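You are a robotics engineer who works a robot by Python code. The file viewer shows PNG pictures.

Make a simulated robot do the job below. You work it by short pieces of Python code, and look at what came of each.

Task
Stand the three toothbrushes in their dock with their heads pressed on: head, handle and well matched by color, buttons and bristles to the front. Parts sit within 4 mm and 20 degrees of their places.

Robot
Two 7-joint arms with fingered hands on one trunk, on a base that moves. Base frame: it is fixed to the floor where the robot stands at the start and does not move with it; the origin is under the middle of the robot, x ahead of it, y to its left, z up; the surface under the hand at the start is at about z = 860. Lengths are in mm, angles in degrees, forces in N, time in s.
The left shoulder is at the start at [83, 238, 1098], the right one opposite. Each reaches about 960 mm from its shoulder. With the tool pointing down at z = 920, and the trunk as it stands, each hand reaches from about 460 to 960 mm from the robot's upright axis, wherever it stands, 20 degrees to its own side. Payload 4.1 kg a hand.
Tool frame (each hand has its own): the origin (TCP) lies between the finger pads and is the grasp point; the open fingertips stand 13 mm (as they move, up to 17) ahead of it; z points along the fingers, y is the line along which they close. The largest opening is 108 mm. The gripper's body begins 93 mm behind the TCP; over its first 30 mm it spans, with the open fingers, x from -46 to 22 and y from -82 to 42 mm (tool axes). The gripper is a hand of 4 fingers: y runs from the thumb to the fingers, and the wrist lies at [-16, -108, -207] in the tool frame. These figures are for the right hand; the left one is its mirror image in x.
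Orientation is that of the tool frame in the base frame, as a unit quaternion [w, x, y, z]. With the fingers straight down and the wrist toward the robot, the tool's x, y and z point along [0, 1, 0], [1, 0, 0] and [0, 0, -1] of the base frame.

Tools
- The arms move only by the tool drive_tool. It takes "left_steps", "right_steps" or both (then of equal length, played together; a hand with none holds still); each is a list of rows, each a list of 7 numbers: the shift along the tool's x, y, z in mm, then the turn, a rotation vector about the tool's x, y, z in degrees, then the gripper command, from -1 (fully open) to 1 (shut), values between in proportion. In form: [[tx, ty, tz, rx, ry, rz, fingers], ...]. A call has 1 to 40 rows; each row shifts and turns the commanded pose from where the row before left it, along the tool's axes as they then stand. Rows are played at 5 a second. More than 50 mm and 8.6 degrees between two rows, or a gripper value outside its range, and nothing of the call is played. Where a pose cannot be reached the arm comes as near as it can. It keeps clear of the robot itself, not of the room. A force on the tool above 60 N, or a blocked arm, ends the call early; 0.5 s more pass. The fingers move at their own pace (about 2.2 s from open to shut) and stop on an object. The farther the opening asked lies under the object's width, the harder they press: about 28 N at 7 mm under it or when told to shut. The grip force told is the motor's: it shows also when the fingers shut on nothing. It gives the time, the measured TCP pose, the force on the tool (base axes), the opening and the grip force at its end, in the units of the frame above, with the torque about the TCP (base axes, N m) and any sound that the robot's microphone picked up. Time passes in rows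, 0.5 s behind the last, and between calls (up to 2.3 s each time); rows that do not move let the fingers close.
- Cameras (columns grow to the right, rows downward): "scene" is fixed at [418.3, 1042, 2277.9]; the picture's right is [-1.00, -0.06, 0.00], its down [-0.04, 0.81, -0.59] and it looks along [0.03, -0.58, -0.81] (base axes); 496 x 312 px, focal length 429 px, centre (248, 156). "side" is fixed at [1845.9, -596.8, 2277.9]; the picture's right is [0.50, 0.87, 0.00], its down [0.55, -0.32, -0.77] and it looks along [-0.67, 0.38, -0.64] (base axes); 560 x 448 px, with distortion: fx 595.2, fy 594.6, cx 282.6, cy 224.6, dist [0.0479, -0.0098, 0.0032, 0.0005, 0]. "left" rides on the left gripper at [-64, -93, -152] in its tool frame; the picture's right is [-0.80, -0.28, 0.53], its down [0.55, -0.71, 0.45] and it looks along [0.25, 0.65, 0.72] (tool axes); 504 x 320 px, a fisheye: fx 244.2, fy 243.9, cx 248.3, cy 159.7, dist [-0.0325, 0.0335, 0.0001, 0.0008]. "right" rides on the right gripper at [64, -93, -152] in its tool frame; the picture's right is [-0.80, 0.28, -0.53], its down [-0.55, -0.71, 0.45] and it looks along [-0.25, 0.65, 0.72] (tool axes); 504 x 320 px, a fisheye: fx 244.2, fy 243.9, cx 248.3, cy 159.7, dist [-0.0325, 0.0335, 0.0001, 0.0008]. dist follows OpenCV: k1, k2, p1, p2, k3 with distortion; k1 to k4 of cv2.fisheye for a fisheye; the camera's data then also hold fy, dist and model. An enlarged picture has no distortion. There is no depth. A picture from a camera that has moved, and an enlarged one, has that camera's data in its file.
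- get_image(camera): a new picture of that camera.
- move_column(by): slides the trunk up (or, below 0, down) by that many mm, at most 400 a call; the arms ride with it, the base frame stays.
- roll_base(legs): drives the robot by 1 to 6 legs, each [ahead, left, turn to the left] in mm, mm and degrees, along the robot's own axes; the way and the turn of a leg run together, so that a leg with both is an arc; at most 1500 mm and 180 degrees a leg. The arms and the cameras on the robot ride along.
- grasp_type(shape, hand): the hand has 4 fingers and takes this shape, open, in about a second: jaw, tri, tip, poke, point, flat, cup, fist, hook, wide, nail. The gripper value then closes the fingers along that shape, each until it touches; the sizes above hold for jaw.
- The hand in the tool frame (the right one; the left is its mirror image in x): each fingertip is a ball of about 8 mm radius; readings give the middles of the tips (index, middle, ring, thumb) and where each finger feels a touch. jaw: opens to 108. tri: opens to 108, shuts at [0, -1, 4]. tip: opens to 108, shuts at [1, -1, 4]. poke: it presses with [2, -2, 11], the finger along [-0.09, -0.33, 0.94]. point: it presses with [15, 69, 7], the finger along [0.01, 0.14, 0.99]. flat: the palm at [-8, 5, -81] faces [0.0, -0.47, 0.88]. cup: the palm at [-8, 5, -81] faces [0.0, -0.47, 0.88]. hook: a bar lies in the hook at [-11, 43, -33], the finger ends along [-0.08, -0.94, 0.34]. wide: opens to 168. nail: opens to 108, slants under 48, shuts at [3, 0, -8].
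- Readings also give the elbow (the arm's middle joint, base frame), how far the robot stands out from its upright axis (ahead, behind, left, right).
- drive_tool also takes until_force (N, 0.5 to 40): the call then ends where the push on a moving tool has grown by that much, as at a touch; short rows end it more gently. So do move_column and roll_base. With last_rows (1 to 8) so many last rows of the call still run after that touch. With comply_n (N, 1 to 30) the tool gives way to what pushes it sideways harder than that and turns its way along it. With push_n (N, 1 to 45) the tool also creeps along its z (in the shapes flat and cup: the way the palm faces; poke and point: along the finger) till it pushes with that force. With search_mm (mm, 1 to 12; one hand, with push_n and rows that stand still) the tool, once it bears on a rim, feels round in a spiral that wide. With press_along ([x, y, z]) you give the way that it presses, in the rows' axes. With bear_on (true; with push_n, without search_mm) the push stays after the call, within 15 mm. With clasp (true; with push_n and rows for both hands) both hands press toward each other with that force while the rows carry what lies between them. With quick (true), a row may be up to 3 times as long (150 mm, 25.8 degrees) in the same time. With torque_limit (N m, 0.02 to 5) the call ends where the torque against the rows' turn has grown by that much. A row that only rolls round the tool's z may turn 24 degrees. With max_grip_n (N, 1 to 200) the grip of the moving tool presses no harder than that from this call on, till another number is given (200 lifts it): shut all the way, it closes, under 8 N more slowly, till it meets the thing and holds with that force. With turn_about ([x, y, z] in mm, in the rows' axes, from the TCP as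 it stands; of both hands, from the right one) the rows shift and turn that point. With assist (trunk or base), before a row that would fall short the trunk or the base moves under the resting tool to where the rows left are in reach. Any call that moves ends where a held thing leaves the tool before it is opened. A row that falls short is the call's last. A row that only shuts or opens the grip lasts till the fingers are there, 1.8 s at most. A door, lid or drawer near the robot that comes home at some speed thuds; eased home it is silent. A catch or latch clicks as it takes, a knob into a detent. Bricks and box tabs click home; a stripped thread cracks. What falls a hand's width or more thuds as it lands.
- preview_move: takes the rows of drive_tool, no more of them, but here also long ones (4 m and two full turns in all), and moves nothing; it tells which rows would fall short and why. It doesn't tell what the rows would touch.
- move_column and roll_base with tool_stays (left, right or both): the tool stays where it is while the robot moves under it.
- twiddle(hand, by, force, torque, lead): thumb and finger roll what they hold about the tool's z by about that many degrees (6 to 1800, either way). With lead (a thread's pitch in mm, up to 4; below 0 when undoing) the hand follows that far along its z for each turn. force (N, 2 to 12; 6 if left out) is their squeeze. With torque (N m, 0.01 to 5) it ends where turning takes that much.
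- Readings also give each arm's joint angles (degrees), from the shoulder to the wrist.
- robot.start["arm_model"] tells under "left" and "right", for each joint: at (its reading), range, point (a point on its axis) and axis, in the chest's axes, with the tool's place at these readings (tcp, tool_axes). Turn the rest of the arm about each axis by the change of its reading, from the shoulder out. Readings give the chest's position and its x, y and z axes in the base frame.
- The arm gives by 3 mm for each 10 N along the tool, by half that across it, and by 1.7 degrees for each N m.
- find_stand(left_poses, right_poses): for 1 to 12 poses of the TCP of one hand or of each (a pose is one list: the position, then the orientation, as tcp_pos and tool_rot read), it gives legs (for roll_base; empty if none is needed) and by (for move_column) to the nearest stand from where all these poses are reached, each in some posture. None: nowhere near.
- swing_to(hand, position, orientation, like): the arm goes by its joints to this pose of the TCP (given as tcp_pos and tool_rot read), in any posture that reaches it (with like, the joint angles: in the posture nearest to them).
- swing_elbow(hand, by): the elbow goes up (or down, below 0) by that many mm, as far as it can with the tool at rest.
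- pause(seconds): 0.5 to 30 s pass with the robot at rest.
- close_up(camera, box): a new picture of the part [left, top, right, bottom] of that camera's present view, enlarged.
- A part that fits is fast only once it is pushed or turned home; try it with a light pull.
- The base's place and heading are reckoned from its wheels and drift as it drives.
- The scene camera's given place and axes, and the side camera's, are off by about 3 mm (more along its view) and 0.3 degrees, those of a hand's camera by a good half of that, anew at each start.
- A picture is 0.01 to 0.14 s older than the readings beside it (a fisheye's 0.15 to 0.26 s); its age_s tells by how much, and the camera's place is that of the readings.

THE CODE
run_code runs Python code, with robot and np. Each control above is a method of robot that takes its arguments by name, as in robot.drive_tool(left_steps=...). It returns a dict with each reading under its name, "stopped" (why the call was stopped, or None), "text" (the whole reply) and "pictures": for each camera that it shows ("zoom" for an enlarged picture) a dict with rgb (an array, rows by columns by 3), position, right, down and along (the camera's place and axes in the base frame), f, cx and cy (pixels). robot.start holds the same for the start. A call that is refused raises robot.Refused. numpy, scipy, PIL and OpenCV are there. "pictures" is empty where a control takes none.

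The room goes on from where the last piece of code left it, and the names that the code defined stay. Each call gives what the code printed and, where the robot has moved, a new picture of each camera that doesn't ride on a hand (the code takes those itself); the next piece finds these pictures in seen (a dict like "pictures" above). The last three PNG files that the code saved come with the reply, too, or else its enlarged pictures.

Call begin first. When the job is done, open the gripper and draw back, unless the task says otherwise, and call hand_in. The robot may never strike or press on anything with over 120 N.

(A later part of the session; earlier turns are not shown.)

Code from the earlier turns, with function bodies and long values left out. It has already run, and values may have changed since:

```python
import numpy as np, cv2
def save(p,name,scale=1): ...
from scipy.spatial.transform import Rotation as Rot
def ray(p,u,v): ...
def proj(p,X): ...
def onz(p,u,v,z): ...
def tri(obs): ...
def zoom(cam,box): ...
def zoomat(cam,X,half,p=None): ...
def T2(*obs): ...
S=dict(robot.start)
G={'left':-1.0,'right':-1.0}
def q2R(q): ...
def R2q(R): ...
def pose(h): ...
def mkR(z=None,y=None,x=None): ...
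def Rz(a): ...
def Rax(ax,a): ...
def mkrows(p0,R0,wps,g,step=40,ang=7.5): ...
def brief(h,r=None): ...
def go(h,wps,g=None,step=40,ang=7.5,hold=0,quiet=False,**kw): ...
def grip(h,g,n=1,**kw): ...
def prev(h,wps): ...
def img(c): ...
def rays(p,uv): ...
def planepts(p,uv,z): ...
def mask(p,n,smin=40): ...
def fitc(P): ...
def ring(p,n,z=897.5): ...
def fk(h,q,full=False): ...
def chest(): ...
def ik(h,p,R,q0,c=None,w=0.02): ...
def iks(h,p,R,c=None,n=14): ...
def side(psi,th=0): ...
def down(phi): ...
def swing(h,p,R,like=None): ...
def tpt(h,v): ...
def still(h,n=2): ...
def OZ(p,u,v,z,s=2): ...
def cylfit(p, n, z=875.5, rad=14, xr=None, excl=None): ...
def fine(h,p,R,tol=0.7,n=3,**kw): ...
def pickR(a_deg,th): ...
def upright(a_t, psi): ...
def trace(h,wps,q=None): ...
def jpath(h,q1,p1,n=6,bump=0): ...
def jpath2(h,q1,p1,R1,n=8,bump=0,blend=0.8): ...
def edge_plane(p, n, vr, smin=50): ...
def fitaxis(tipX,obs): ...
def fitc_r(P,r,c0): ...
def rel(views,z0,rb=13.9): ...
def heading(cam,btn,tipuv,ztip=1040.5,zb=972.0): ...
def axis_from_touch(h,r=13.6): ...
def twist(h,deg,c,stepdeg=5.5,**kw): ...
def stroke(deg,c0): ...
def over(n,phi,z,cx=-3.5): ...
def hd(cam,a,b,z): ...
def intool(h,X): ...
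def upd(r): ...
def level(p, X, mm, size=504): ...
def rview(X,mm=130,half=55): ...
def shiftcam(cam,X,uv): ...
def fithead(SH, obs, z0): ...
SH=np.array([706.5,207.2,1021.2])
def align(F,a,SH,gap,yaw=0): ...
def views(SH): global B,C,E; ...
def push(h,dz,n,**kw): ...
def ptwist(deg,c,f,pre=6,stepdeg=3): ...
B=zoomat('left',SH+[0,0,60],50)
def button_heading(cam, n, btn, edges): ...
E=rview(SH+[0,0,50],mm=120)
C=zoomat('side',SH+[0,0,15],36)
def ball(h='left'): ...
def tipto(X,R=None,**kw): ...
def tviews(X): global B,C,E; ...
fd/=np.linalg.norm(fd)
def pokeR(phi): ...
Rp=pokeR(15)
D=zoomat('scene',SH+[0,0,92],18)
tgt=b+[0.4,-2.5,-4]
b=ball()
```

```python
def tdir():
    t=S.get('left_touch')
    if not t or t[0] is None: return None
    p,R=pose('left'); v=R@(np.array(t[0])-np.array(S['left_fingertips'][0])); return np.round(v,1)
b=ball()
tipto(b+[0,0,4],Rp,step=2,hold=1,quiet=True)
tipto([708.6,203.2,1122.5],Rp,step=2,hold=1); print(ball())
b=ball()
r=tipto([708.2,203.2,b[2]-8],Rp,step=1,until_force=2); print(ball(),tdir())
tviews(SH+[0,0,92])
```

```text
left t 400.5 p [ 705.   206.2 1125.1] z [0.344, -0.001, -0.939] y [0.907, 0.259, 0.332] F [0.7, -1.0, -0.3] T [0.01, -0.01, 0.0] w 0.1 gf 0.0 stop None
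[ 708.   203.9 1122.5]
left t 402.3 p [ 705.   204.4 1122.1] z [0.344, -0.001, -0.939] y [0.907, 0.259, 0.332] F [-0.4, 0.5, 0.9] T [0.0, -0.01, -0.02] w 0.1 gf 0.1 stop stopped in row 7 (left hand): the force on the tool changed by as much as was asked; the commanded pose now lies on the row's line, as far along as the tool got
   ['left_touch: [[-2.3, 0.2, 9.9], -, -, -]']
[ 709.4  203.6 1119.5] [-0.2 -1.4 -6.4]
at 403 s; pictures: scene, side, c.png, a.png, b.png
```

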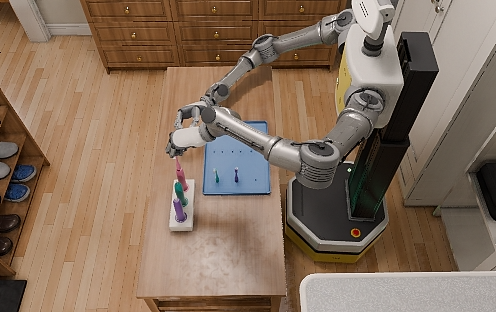

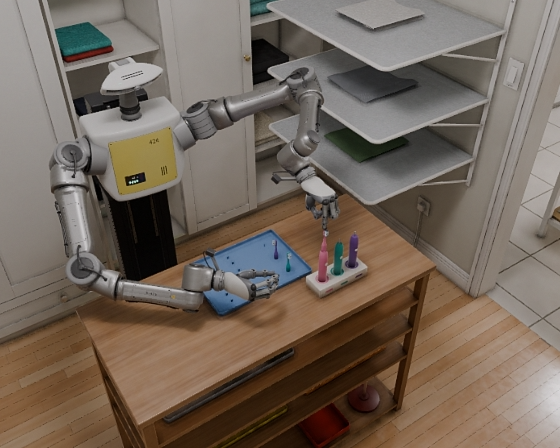

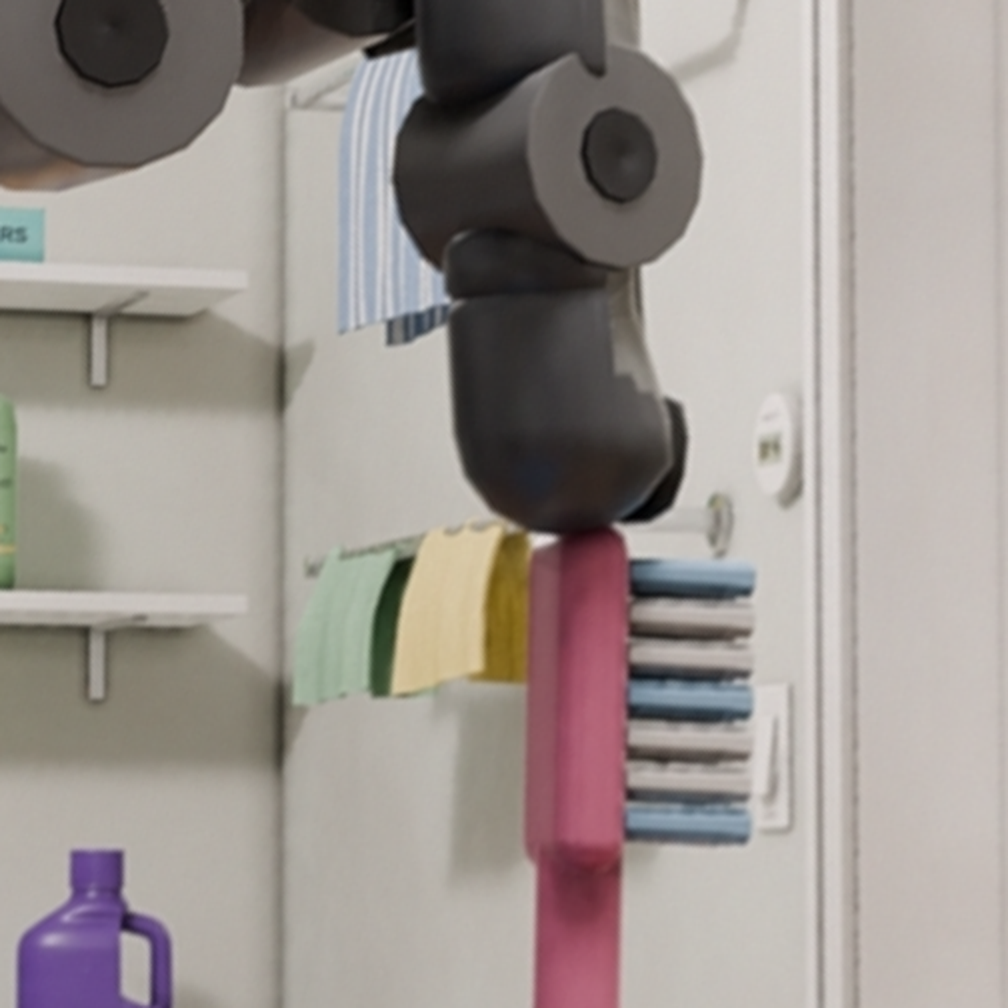

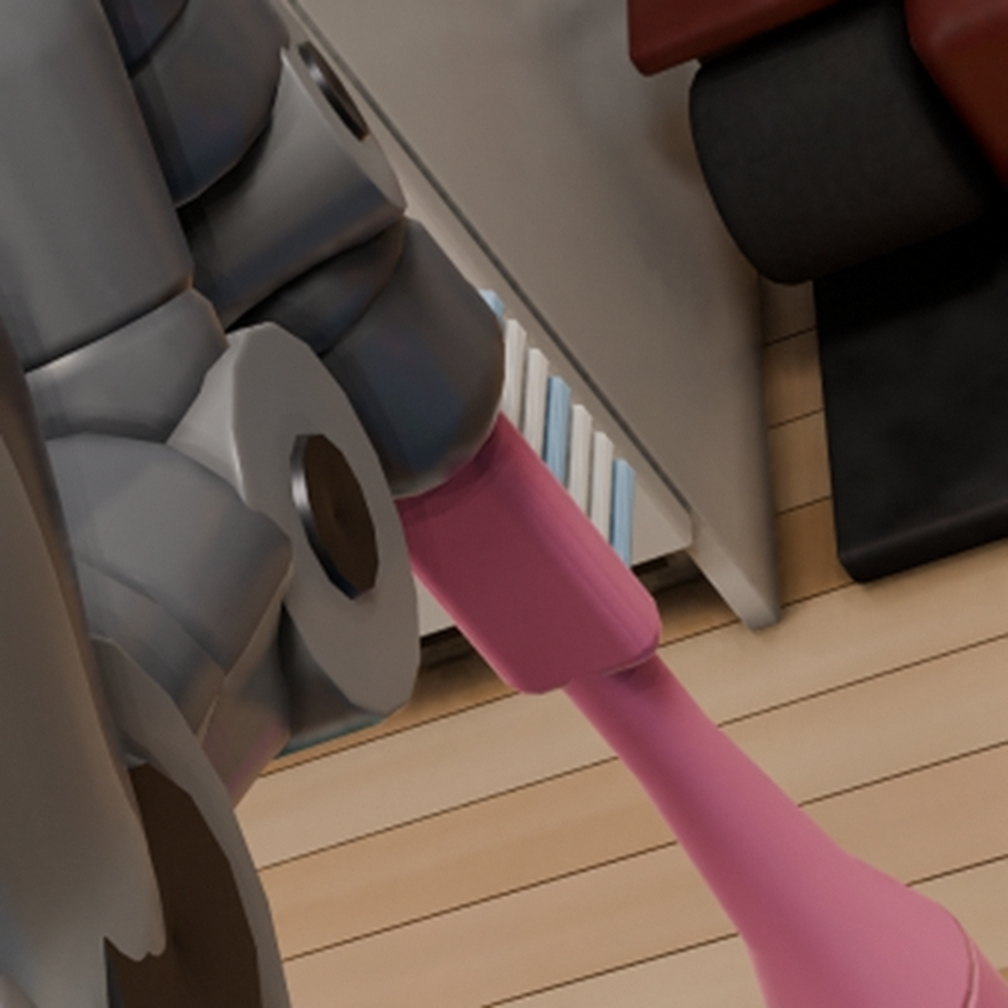

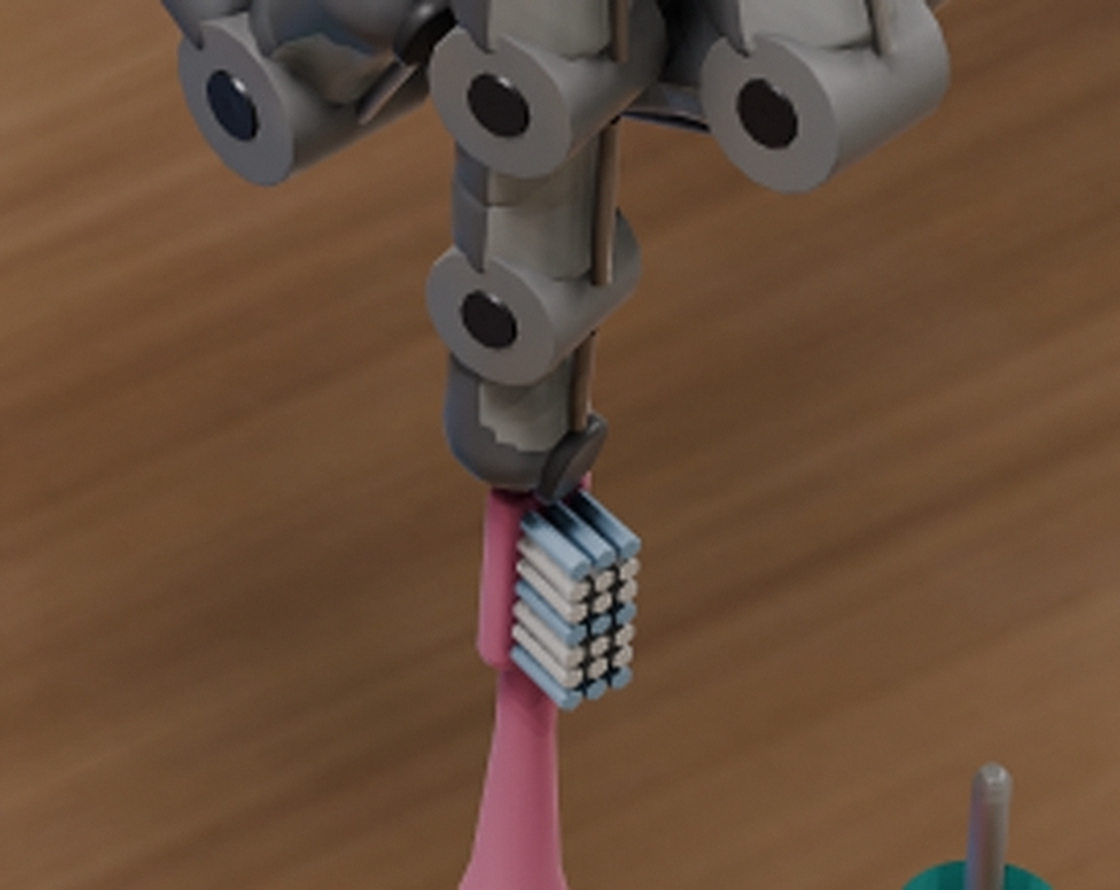

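```python
print(S['left_fingertips'])
p,R=pose('left')
go('left',[(p+[0,0,8],Rp)],step=4,quiet=True); print(S['left_fingertips'][0])
for i in range(3):
    still('left',3); print('g=1',S['left_fingertips'][0],S['left_gripper_width'])
grip('left',-1,4); print(S['left_fingertips'])
for i in range(3):
    still('left',3); print('g=-1',S['left_fingertips'][0],S['left_gripper_width'])
tviews(SH+[0,0,92])
```

```text
[[-1.6, 2.9, 4.0], [9.6, -4.1, -49.4], [26.4, -6.9, -59.0], [-6.0, -3.3, -45.2]]
[-2.5, 0.2, 2.6]
g=1 [-2.8, 0.0, 3.1] 0.1
g=1 [-2.8, 0.0, 3.1] 0.1
g=1 [-2.8, 0.0, 3.1] 0.1
left t 411.4 p [ 705.4  204.1 1129.1] z [0.336, -0.002, -0.942] y [0.909, 0.261, 0.324] F [0.4, -0.3, 0.3] T [0.0, -0.01, 0.01] w 0.1 gf 0.1 stop None
[[-2.8, 0.0, 3.1], [9.6, -4.1, -49.4], [26.4, -6.9, -59.0], [-6.0, -3.9, -44.7]]
g=-1 [-2.8, 0.0, 3.1] 0.1
g=-1 [-2.8, 0.0, 3.1] 0.1
g=-1 [-2.8, 0.0, 3.1] 0.1
at 414 s; pictures: scene, side, c.png, a.png, b.png
```

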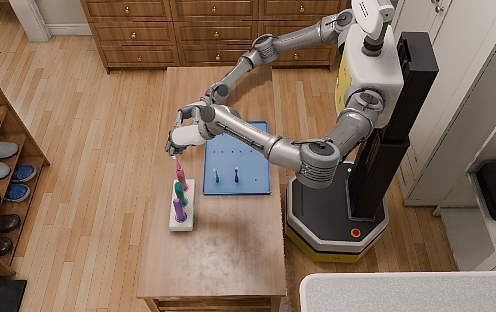

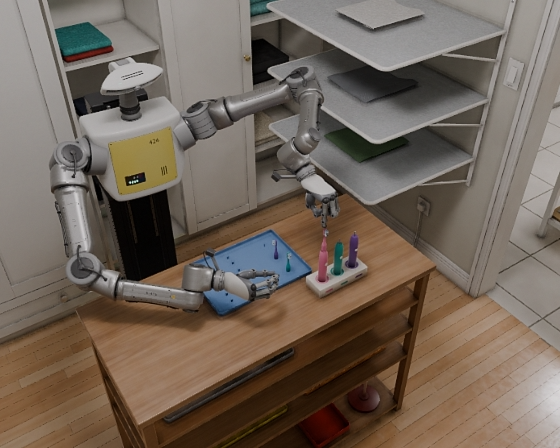

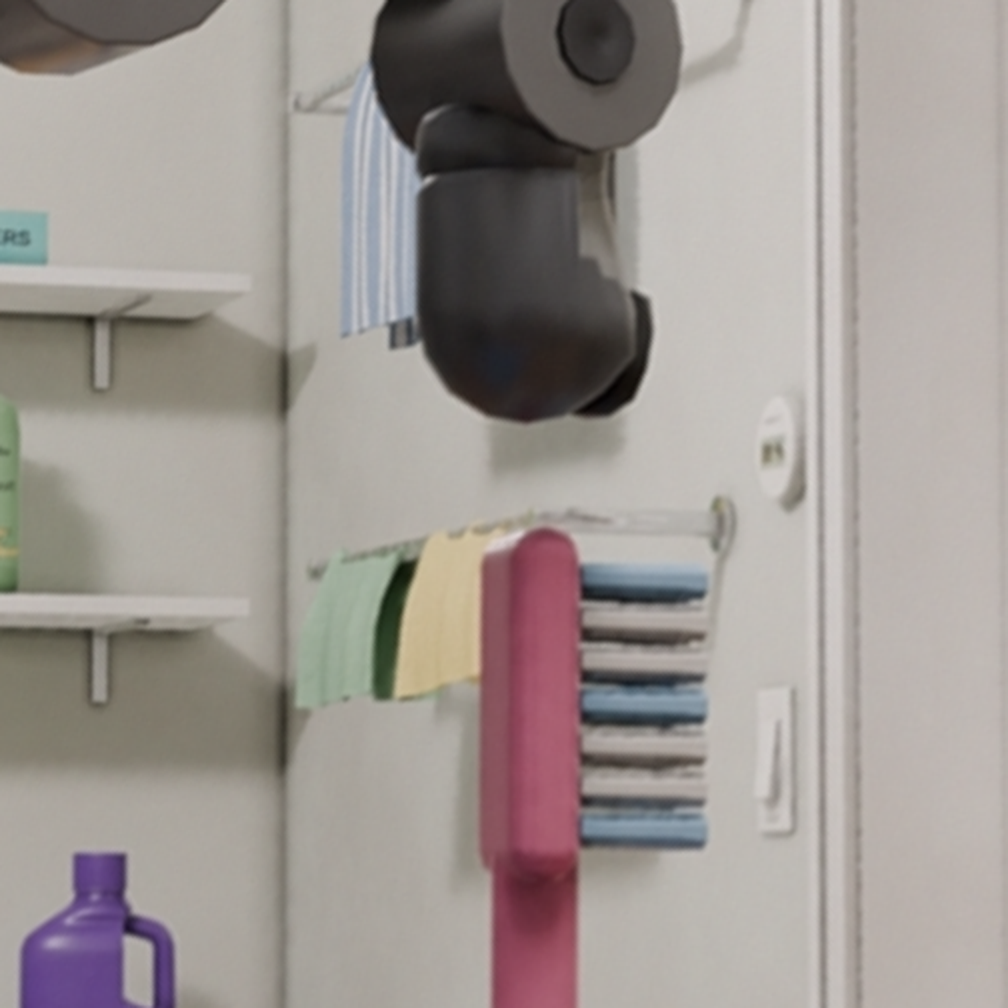

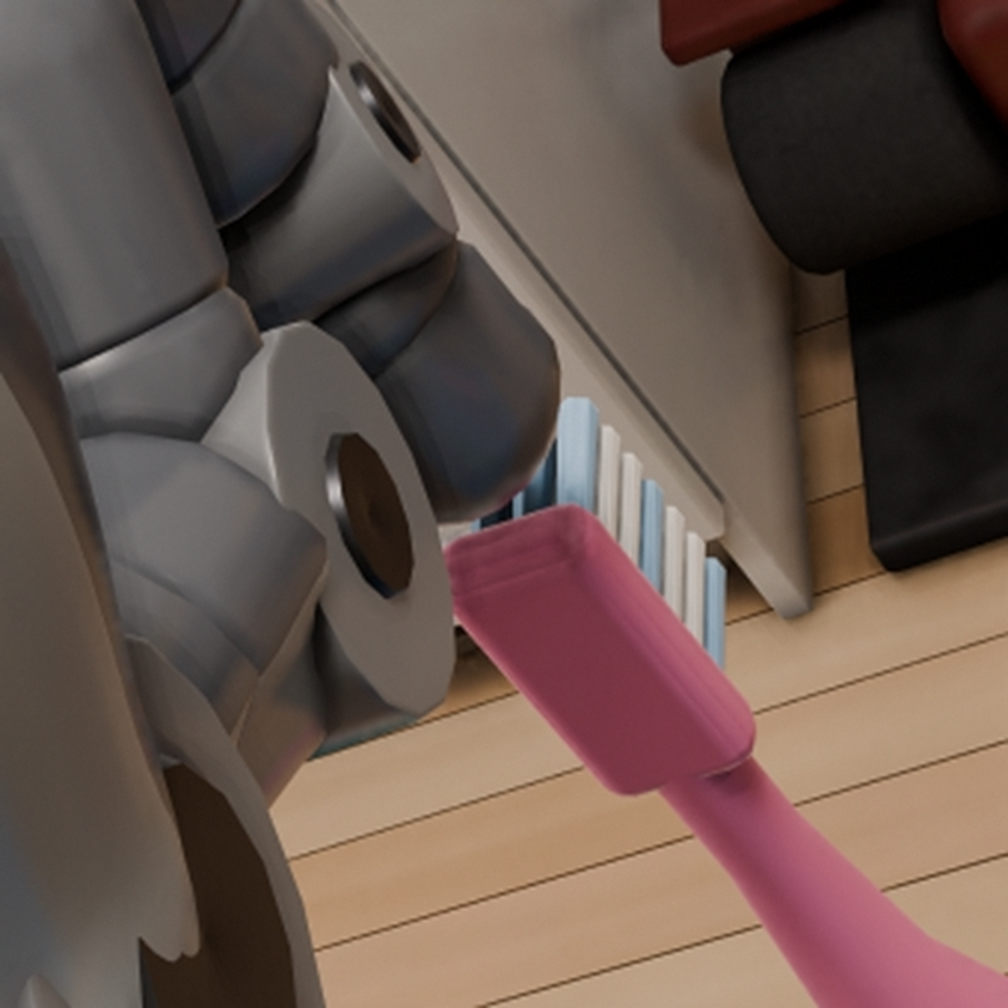

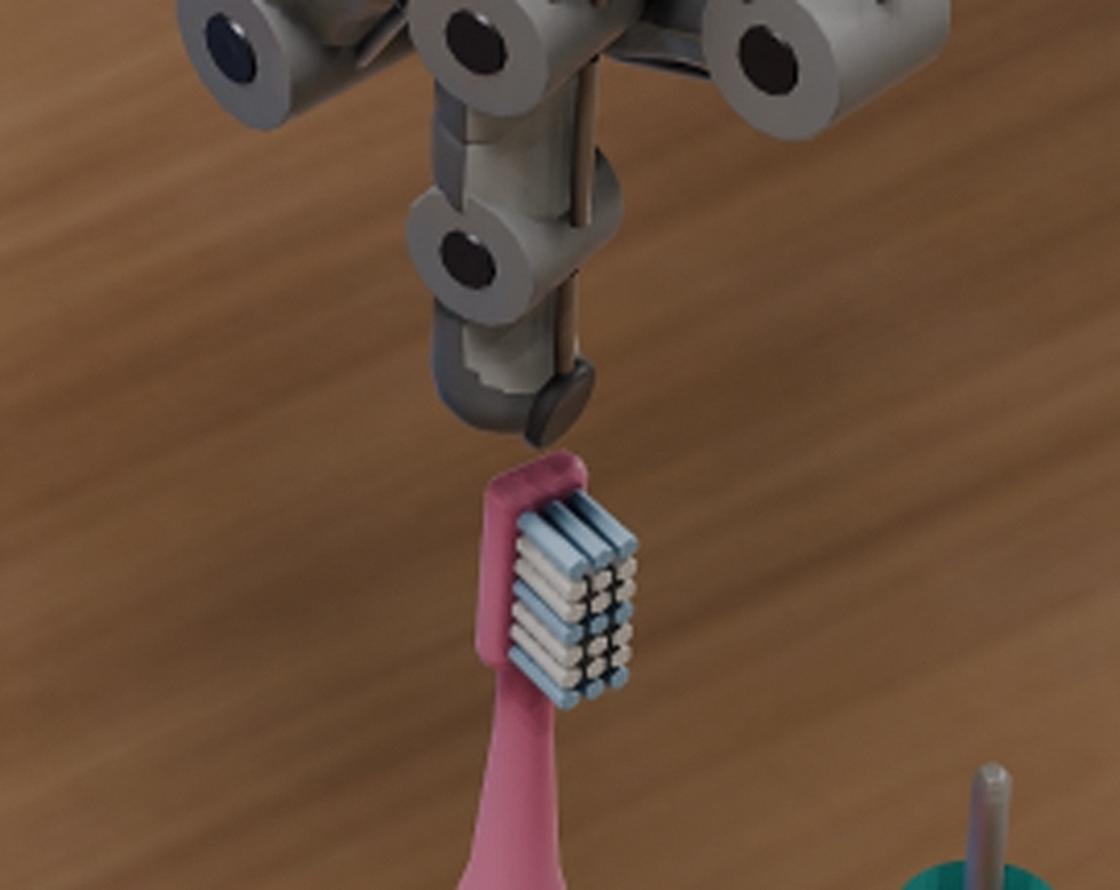

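```python
G['left']=-1
go('left',[(np.array([706.5,207.2,1126]),Rp)],step=2,hold=1)
go('left',[(np.array([706.5,207.2,1120]),Rp)],step=1,hold=2); print(ball(),tdir(),S['left_fingertips'][0])
tviews(SH+[0,0,92])
```

```text
left t 414.4 p [ 705.8  208.  1127.1] z [0.344, -0.003, -0.939] y [0.907, 0.261, 0.332] F [-0.1, 1.6, 0.3] T [-0.01, -0.01, -0.01] w 0.1 gf 0.2 stop None
left t 416.7 p [ 705.9  206.2 1121.6] z [0.346, -0.005, -0.938] y [0.906, 0.26, 0.333] F [-0.7, 0.0, 3.0] T [0.0, -0.01, -0.02] w 0.1 gf 0.1 stop None
   ['left_touch: [[-2.2, -0.8, 8.7], -, -, -]']
[ 708.9  204.9 1118. ] [-0.2 -1.1 -4.6] [-1.6, 1.2, 4.4]
at 417 s; pictures: scene, side, c.png, a.png, b.png
```

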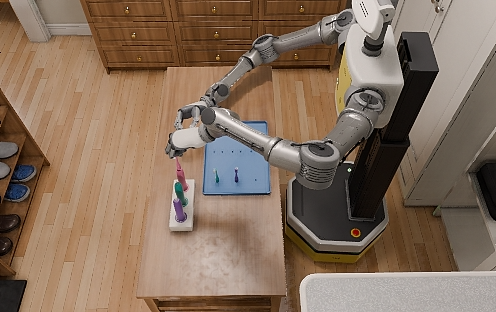

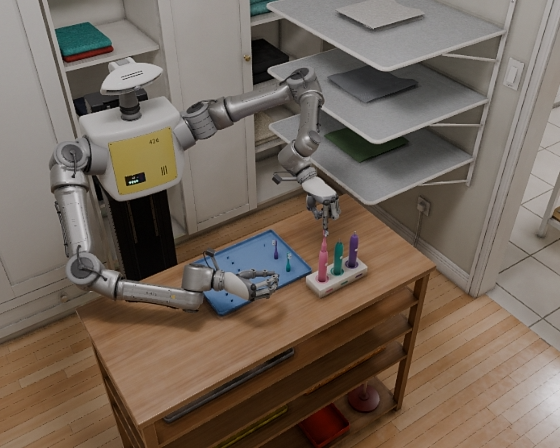

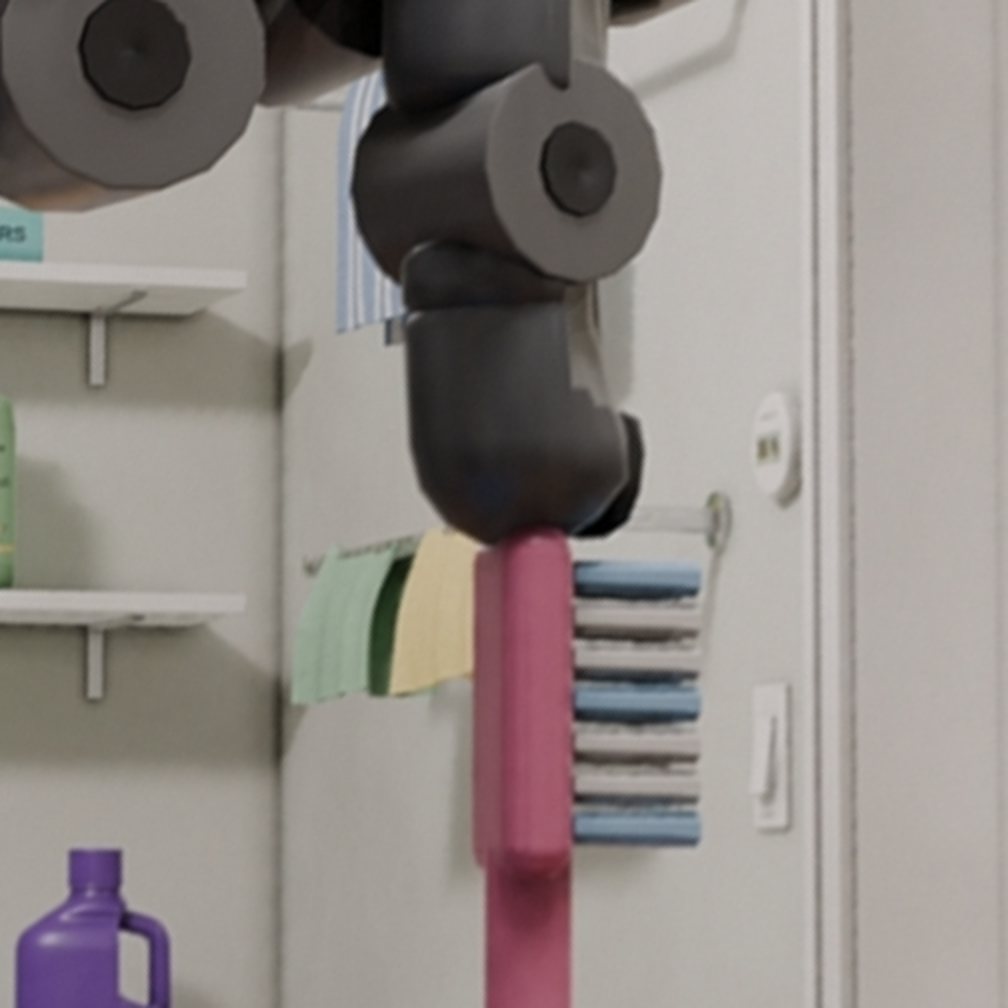

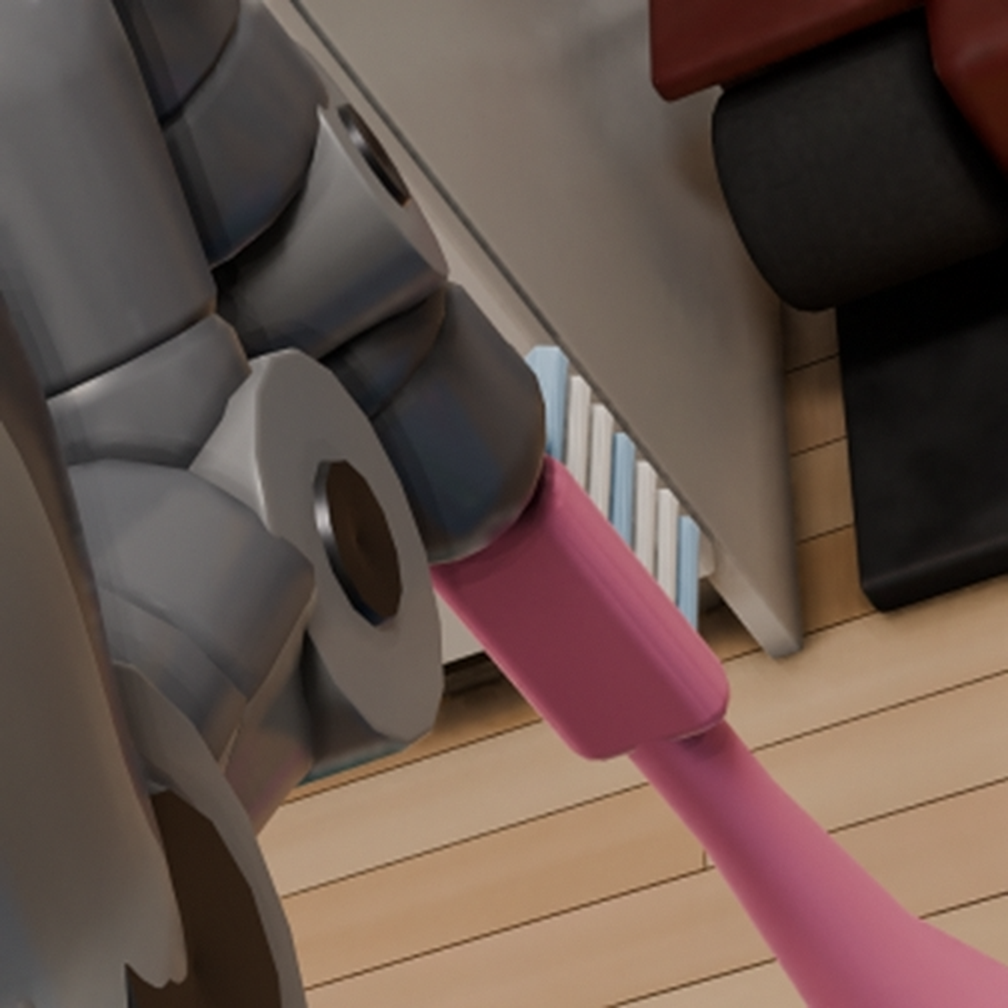

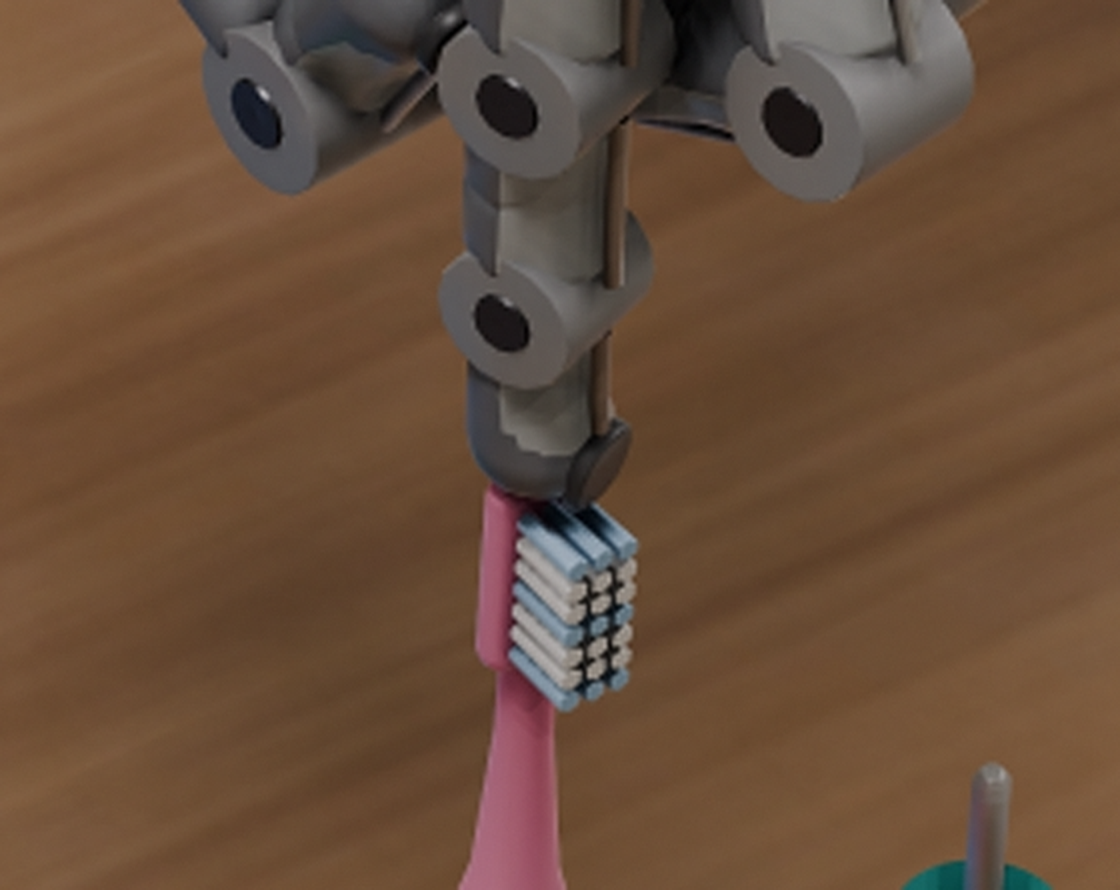

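```python
def pstep(dz,n=2):
    p,R=pose('left'); t=R.T@np.array([0,0,-dz/n])
    r=upd(robot.drive_tool(left_steps=[[*map(float,t),0,0,0,G['left']]]*n))
    F=S['left_contact_force']; print('t',S['time'],'p',S['left_tcp_pos'],'F',F,'tip',S['left_fingertips'][0],'ball',np.round(ball(),1),'touch',tdir(),r['stopped']); return F
for i in range(4):
    F=pstep(2)
    if F[2]>13 or abs(S['left_fingertips'][0][1])>4.5: break
views(SH)
```

```text
t 417.4 p [706.1, 206.2, 1121.1] F [0.4, -0.2, 4.3] tip [-1.8, 0.2, 2.7] ball [ 707.7  204.5 1118.8] touch [ 0.2 -0.2 -5.4] None
t 418.3 p [706.3, 207.9, 1120.5] F [0.4, -0.6, 7.1] tip [-0.8, 6.7, 4.1] ball [ 714.   208.9 1119. ] touch [-0.2 -1.4 -6.6] None
at 418 s; pictures: scene, side, c.png, a.png, b.png
```

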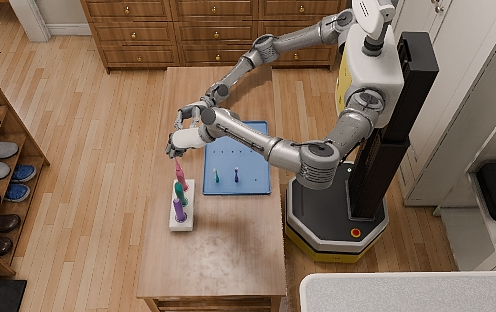

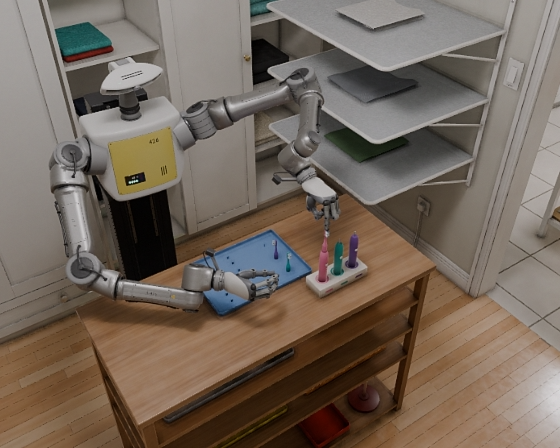

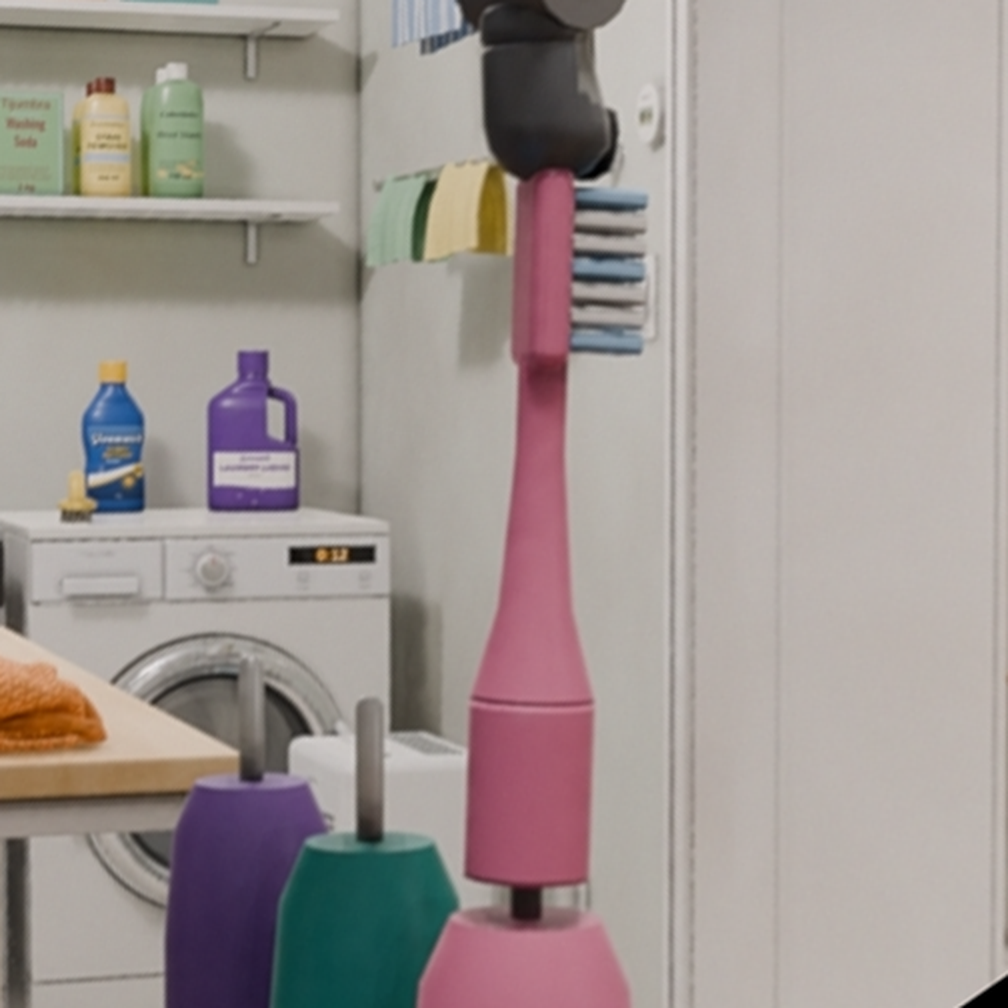

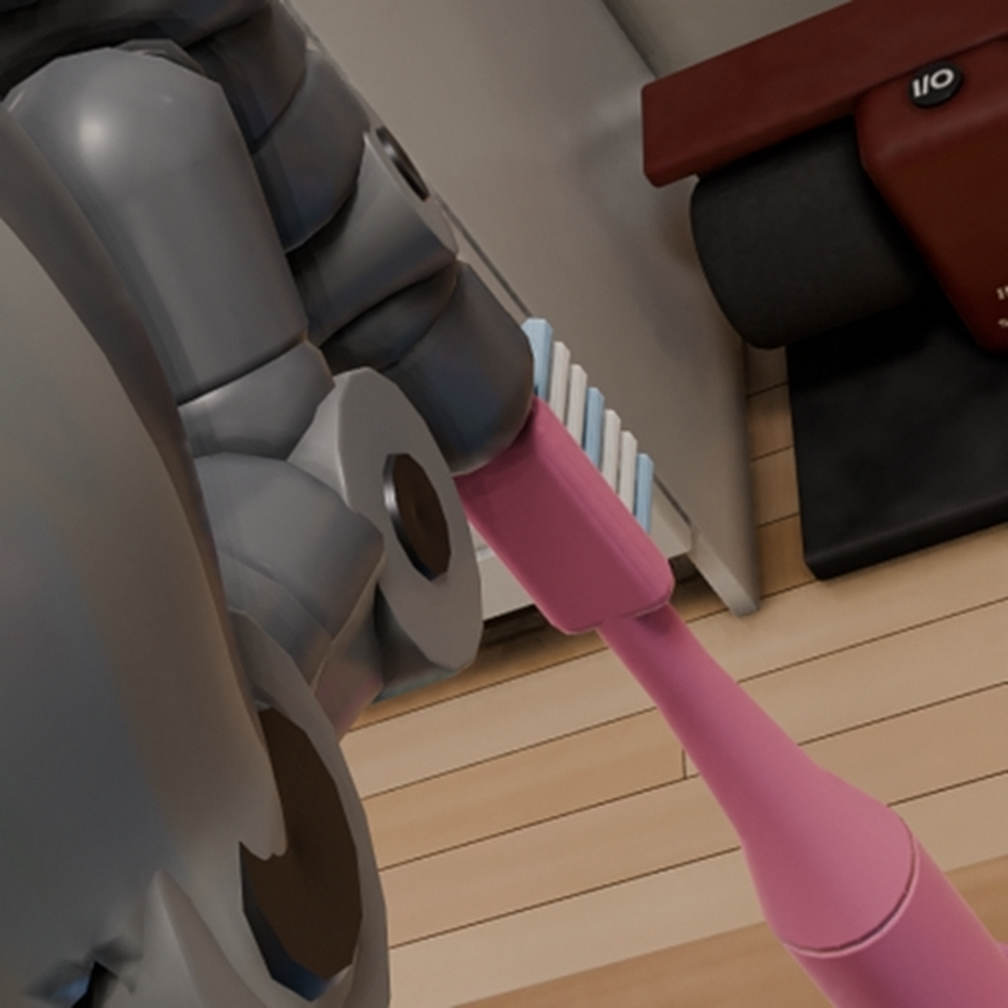

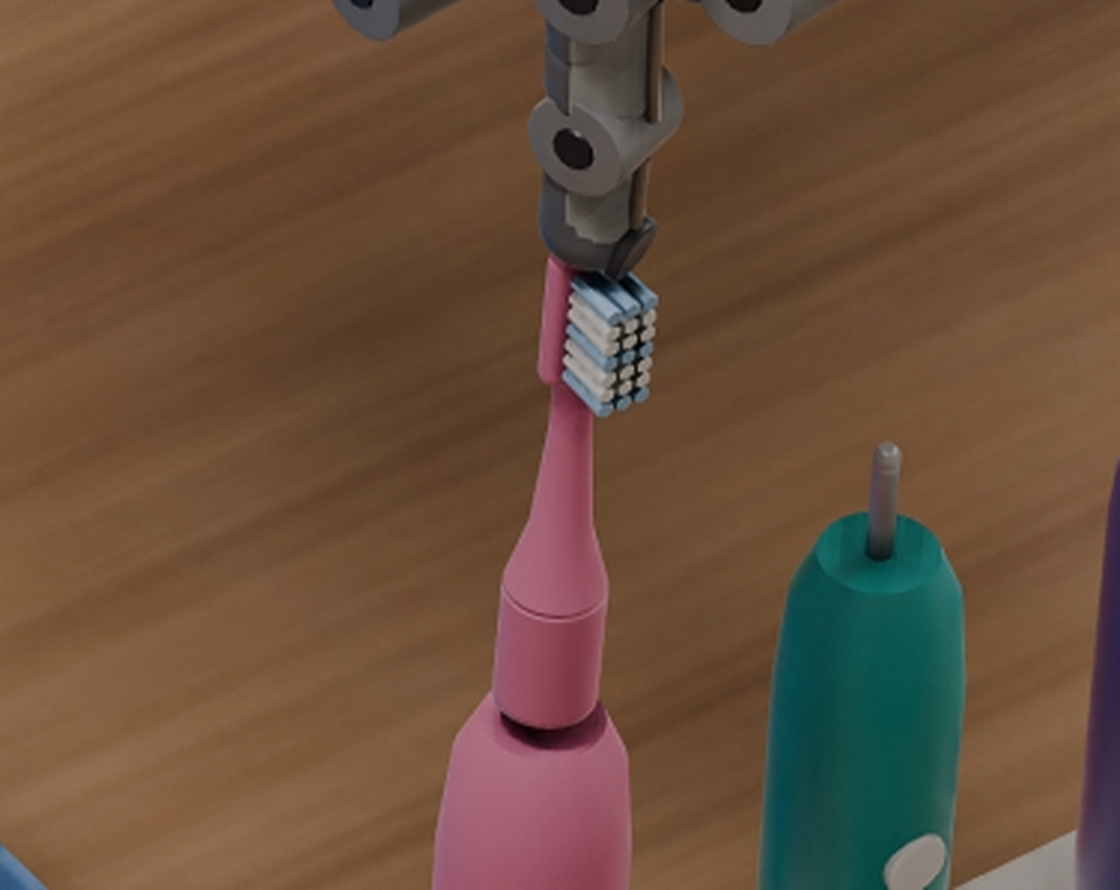

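```python
def pmove(d,n=2):
    p,R=pose('left'); t=R.T@(np.array(d,float)/n)
    r=upd(robot.drive_tool(left_steps=[[*map(float,t),0,0,0,G['left']]]*n))
    F=S['left_contact_force']; print('t',S['time'],'p',S['left_tcp_pos'],'F',F,'tip',S['left_fingertips'][0],'ball',np.round(ball(),1),'touch',tdir(),r['stopped']); return F
B0=np.array([708.0,204.5])
for i in range(5):
    e=B0-ball()[:2]; e=np.clip(e*0.6,-3,3)
    F=pmove([e[0],e[1],-1.5])
    if F[2]>16 or abs(S['left_fingertips'][0][1])>11: break
views(SH)
```

```text
t 419.2 p [703.2, 205.2, 1120.1] F [-0.3, 0.1, 9.6] tip [-1.5, 0.3, 2.5] ball [ 704.7  203.8 1118. ] touch [ 1.3 -0.4 -5.8] None
t 419.8 p [706.5, 205.1, 1119.0] F [0.0, 0.0, 12.3] tip [-3.0, -2.5, 2.0] ball [ 705.7  201.5 1116.6] touch [ 0.   0.8 -5.5] None
t 420.5 p [707.7, 206.3, 1117.3] F [0.0, 1.0, 7.7] tip [-2.4, 0.9, 3.8] ball [ 710.4  204.2 1114.3] touch [-0.5 -0.3 -4.4] None
SOUND ['heard: snap']
t 421.4 p [705.8, 207.4, 1113.6] F [0.6, -0.2, 7.4] tip [-1.4, 1.0, 4.1] ball [ 708.5  206.3 1110.2] touch [-0.1 -0.9 -4.6] None
t 422.3 p [706.0, 205.3, 1115.7] F [0.9, -0.3, 9.7] tip [-2.0, 0.1, 2.9] ball [ 707.6  203.4 1113.2] touch [ 1.  -0.2 -4.6] None
at 422 s; pictures: scene, side, c.png, a.png, b.png
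```

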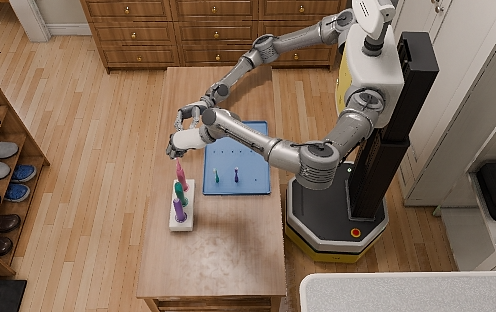

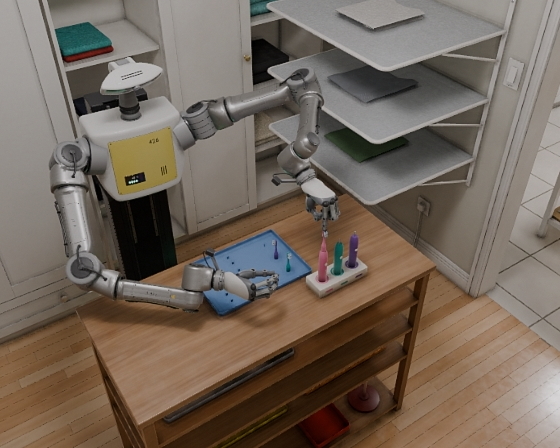

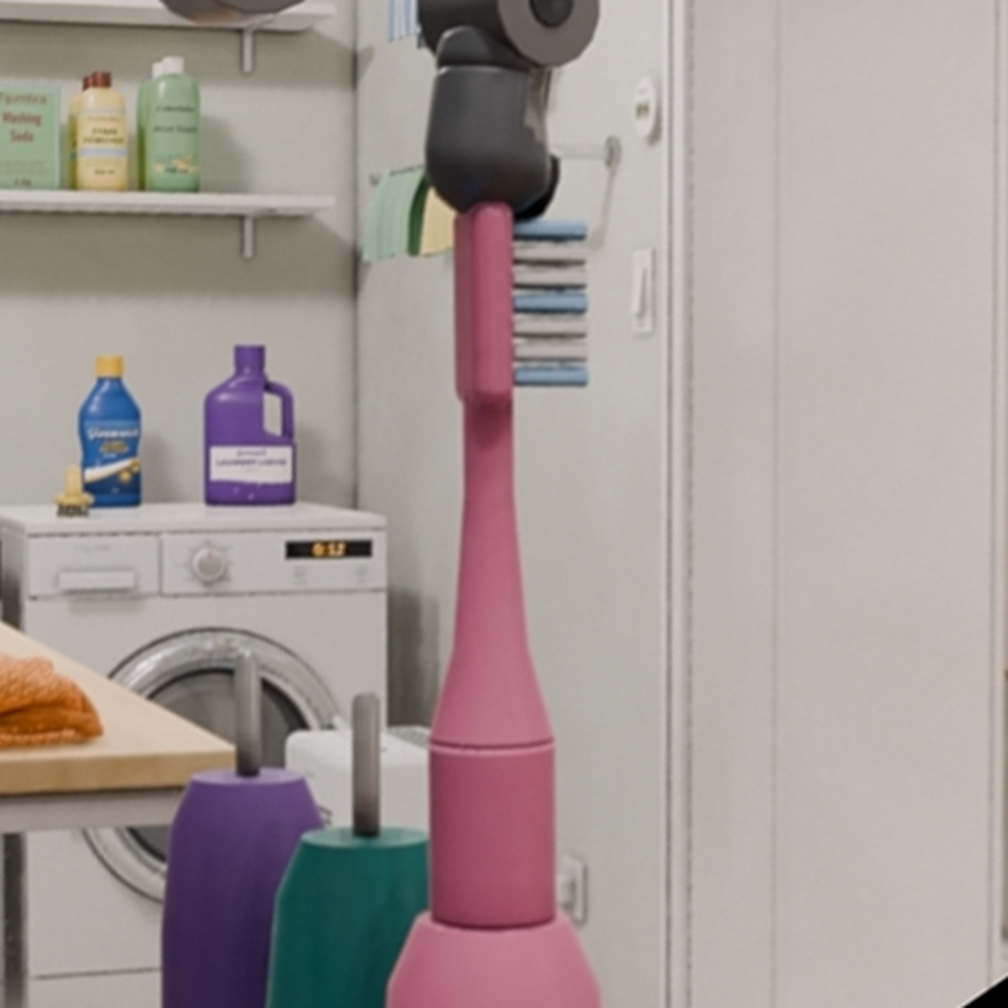

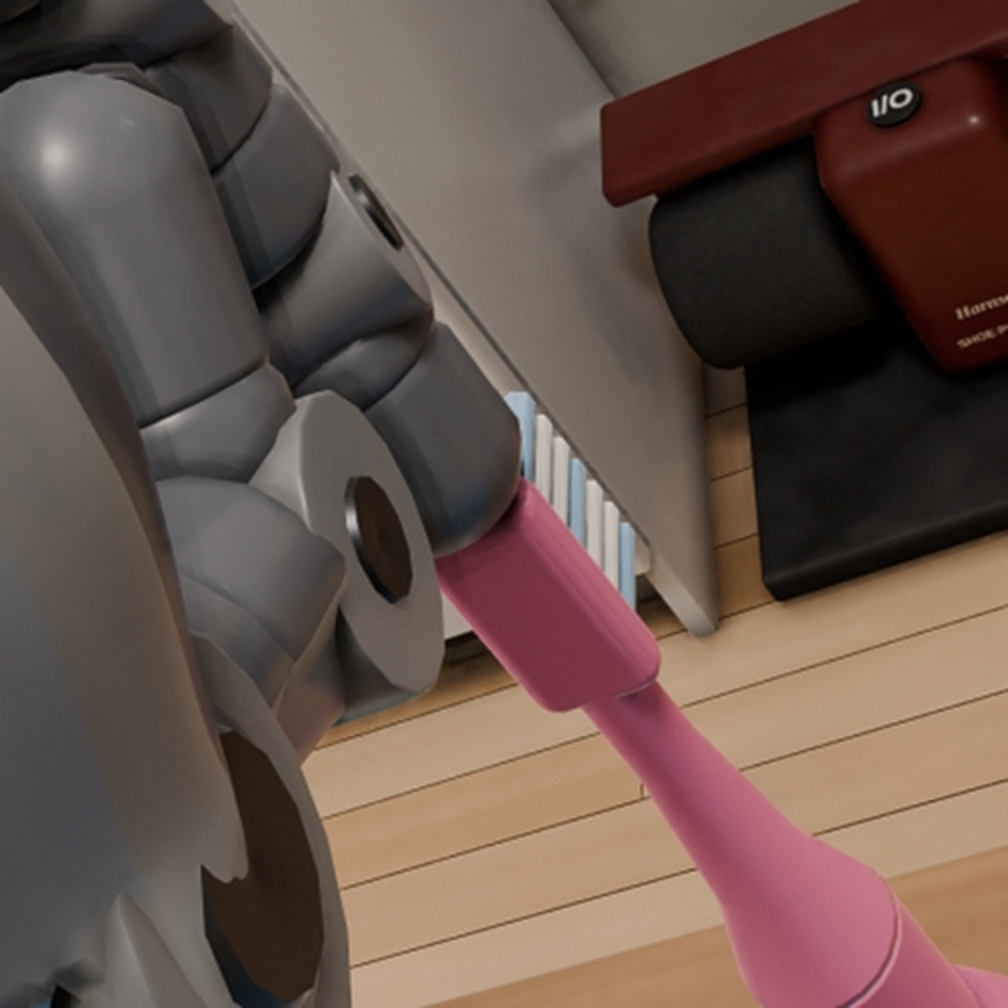

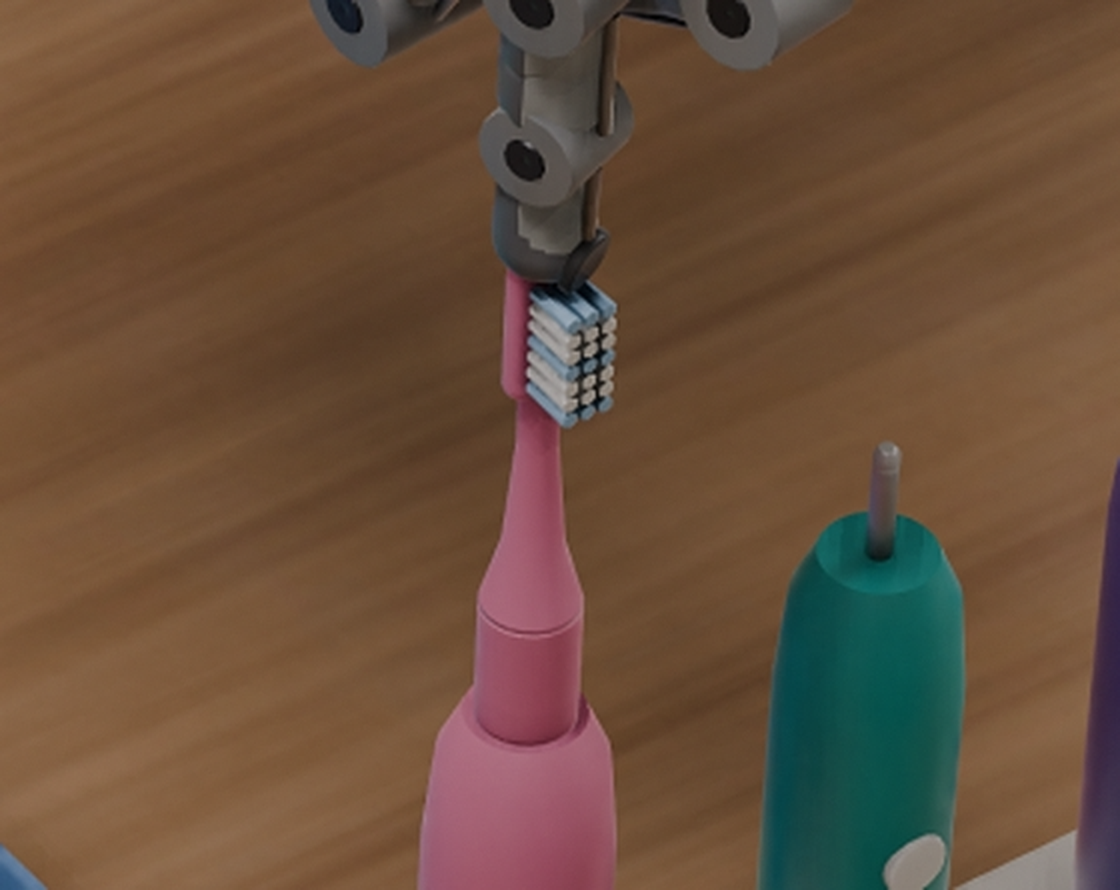

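```python
pmove([0,0,8],4)
p,R=pose('left')
go('left',[(p+[0,0,45],R)],step=15)
E=rview(SH+[0,0,50],mm=120); save(E,'c.png',2)
C=zoomat('side',SH+[0,0,15],36); save(C,'b.png',2)
D=zoomat('scene',[550,145,900],40); save(D,'a.png',2)
```

```text
t 423.4 p [705.2, 206.9, 1117.5] F [-0.2, 0.7, 1.1] tip [-1.5, 1.5, 4.1] ball [ 708.3  205.8 1114.3] touch [-0.9 -1.2 -6.9] None
left t 424.6 p [ 707.   206.8 1162.6] z [0.345, -0.003, -0.939] y [0.906, 0.263, 0.332] F [-0.4, -0.3, 0.3] T [-0.05, -0.02, 0.01] w 0.1 gf 0.1 stop None
at 425 s; pictures: scene, side, c.png, b.png, a.png
```

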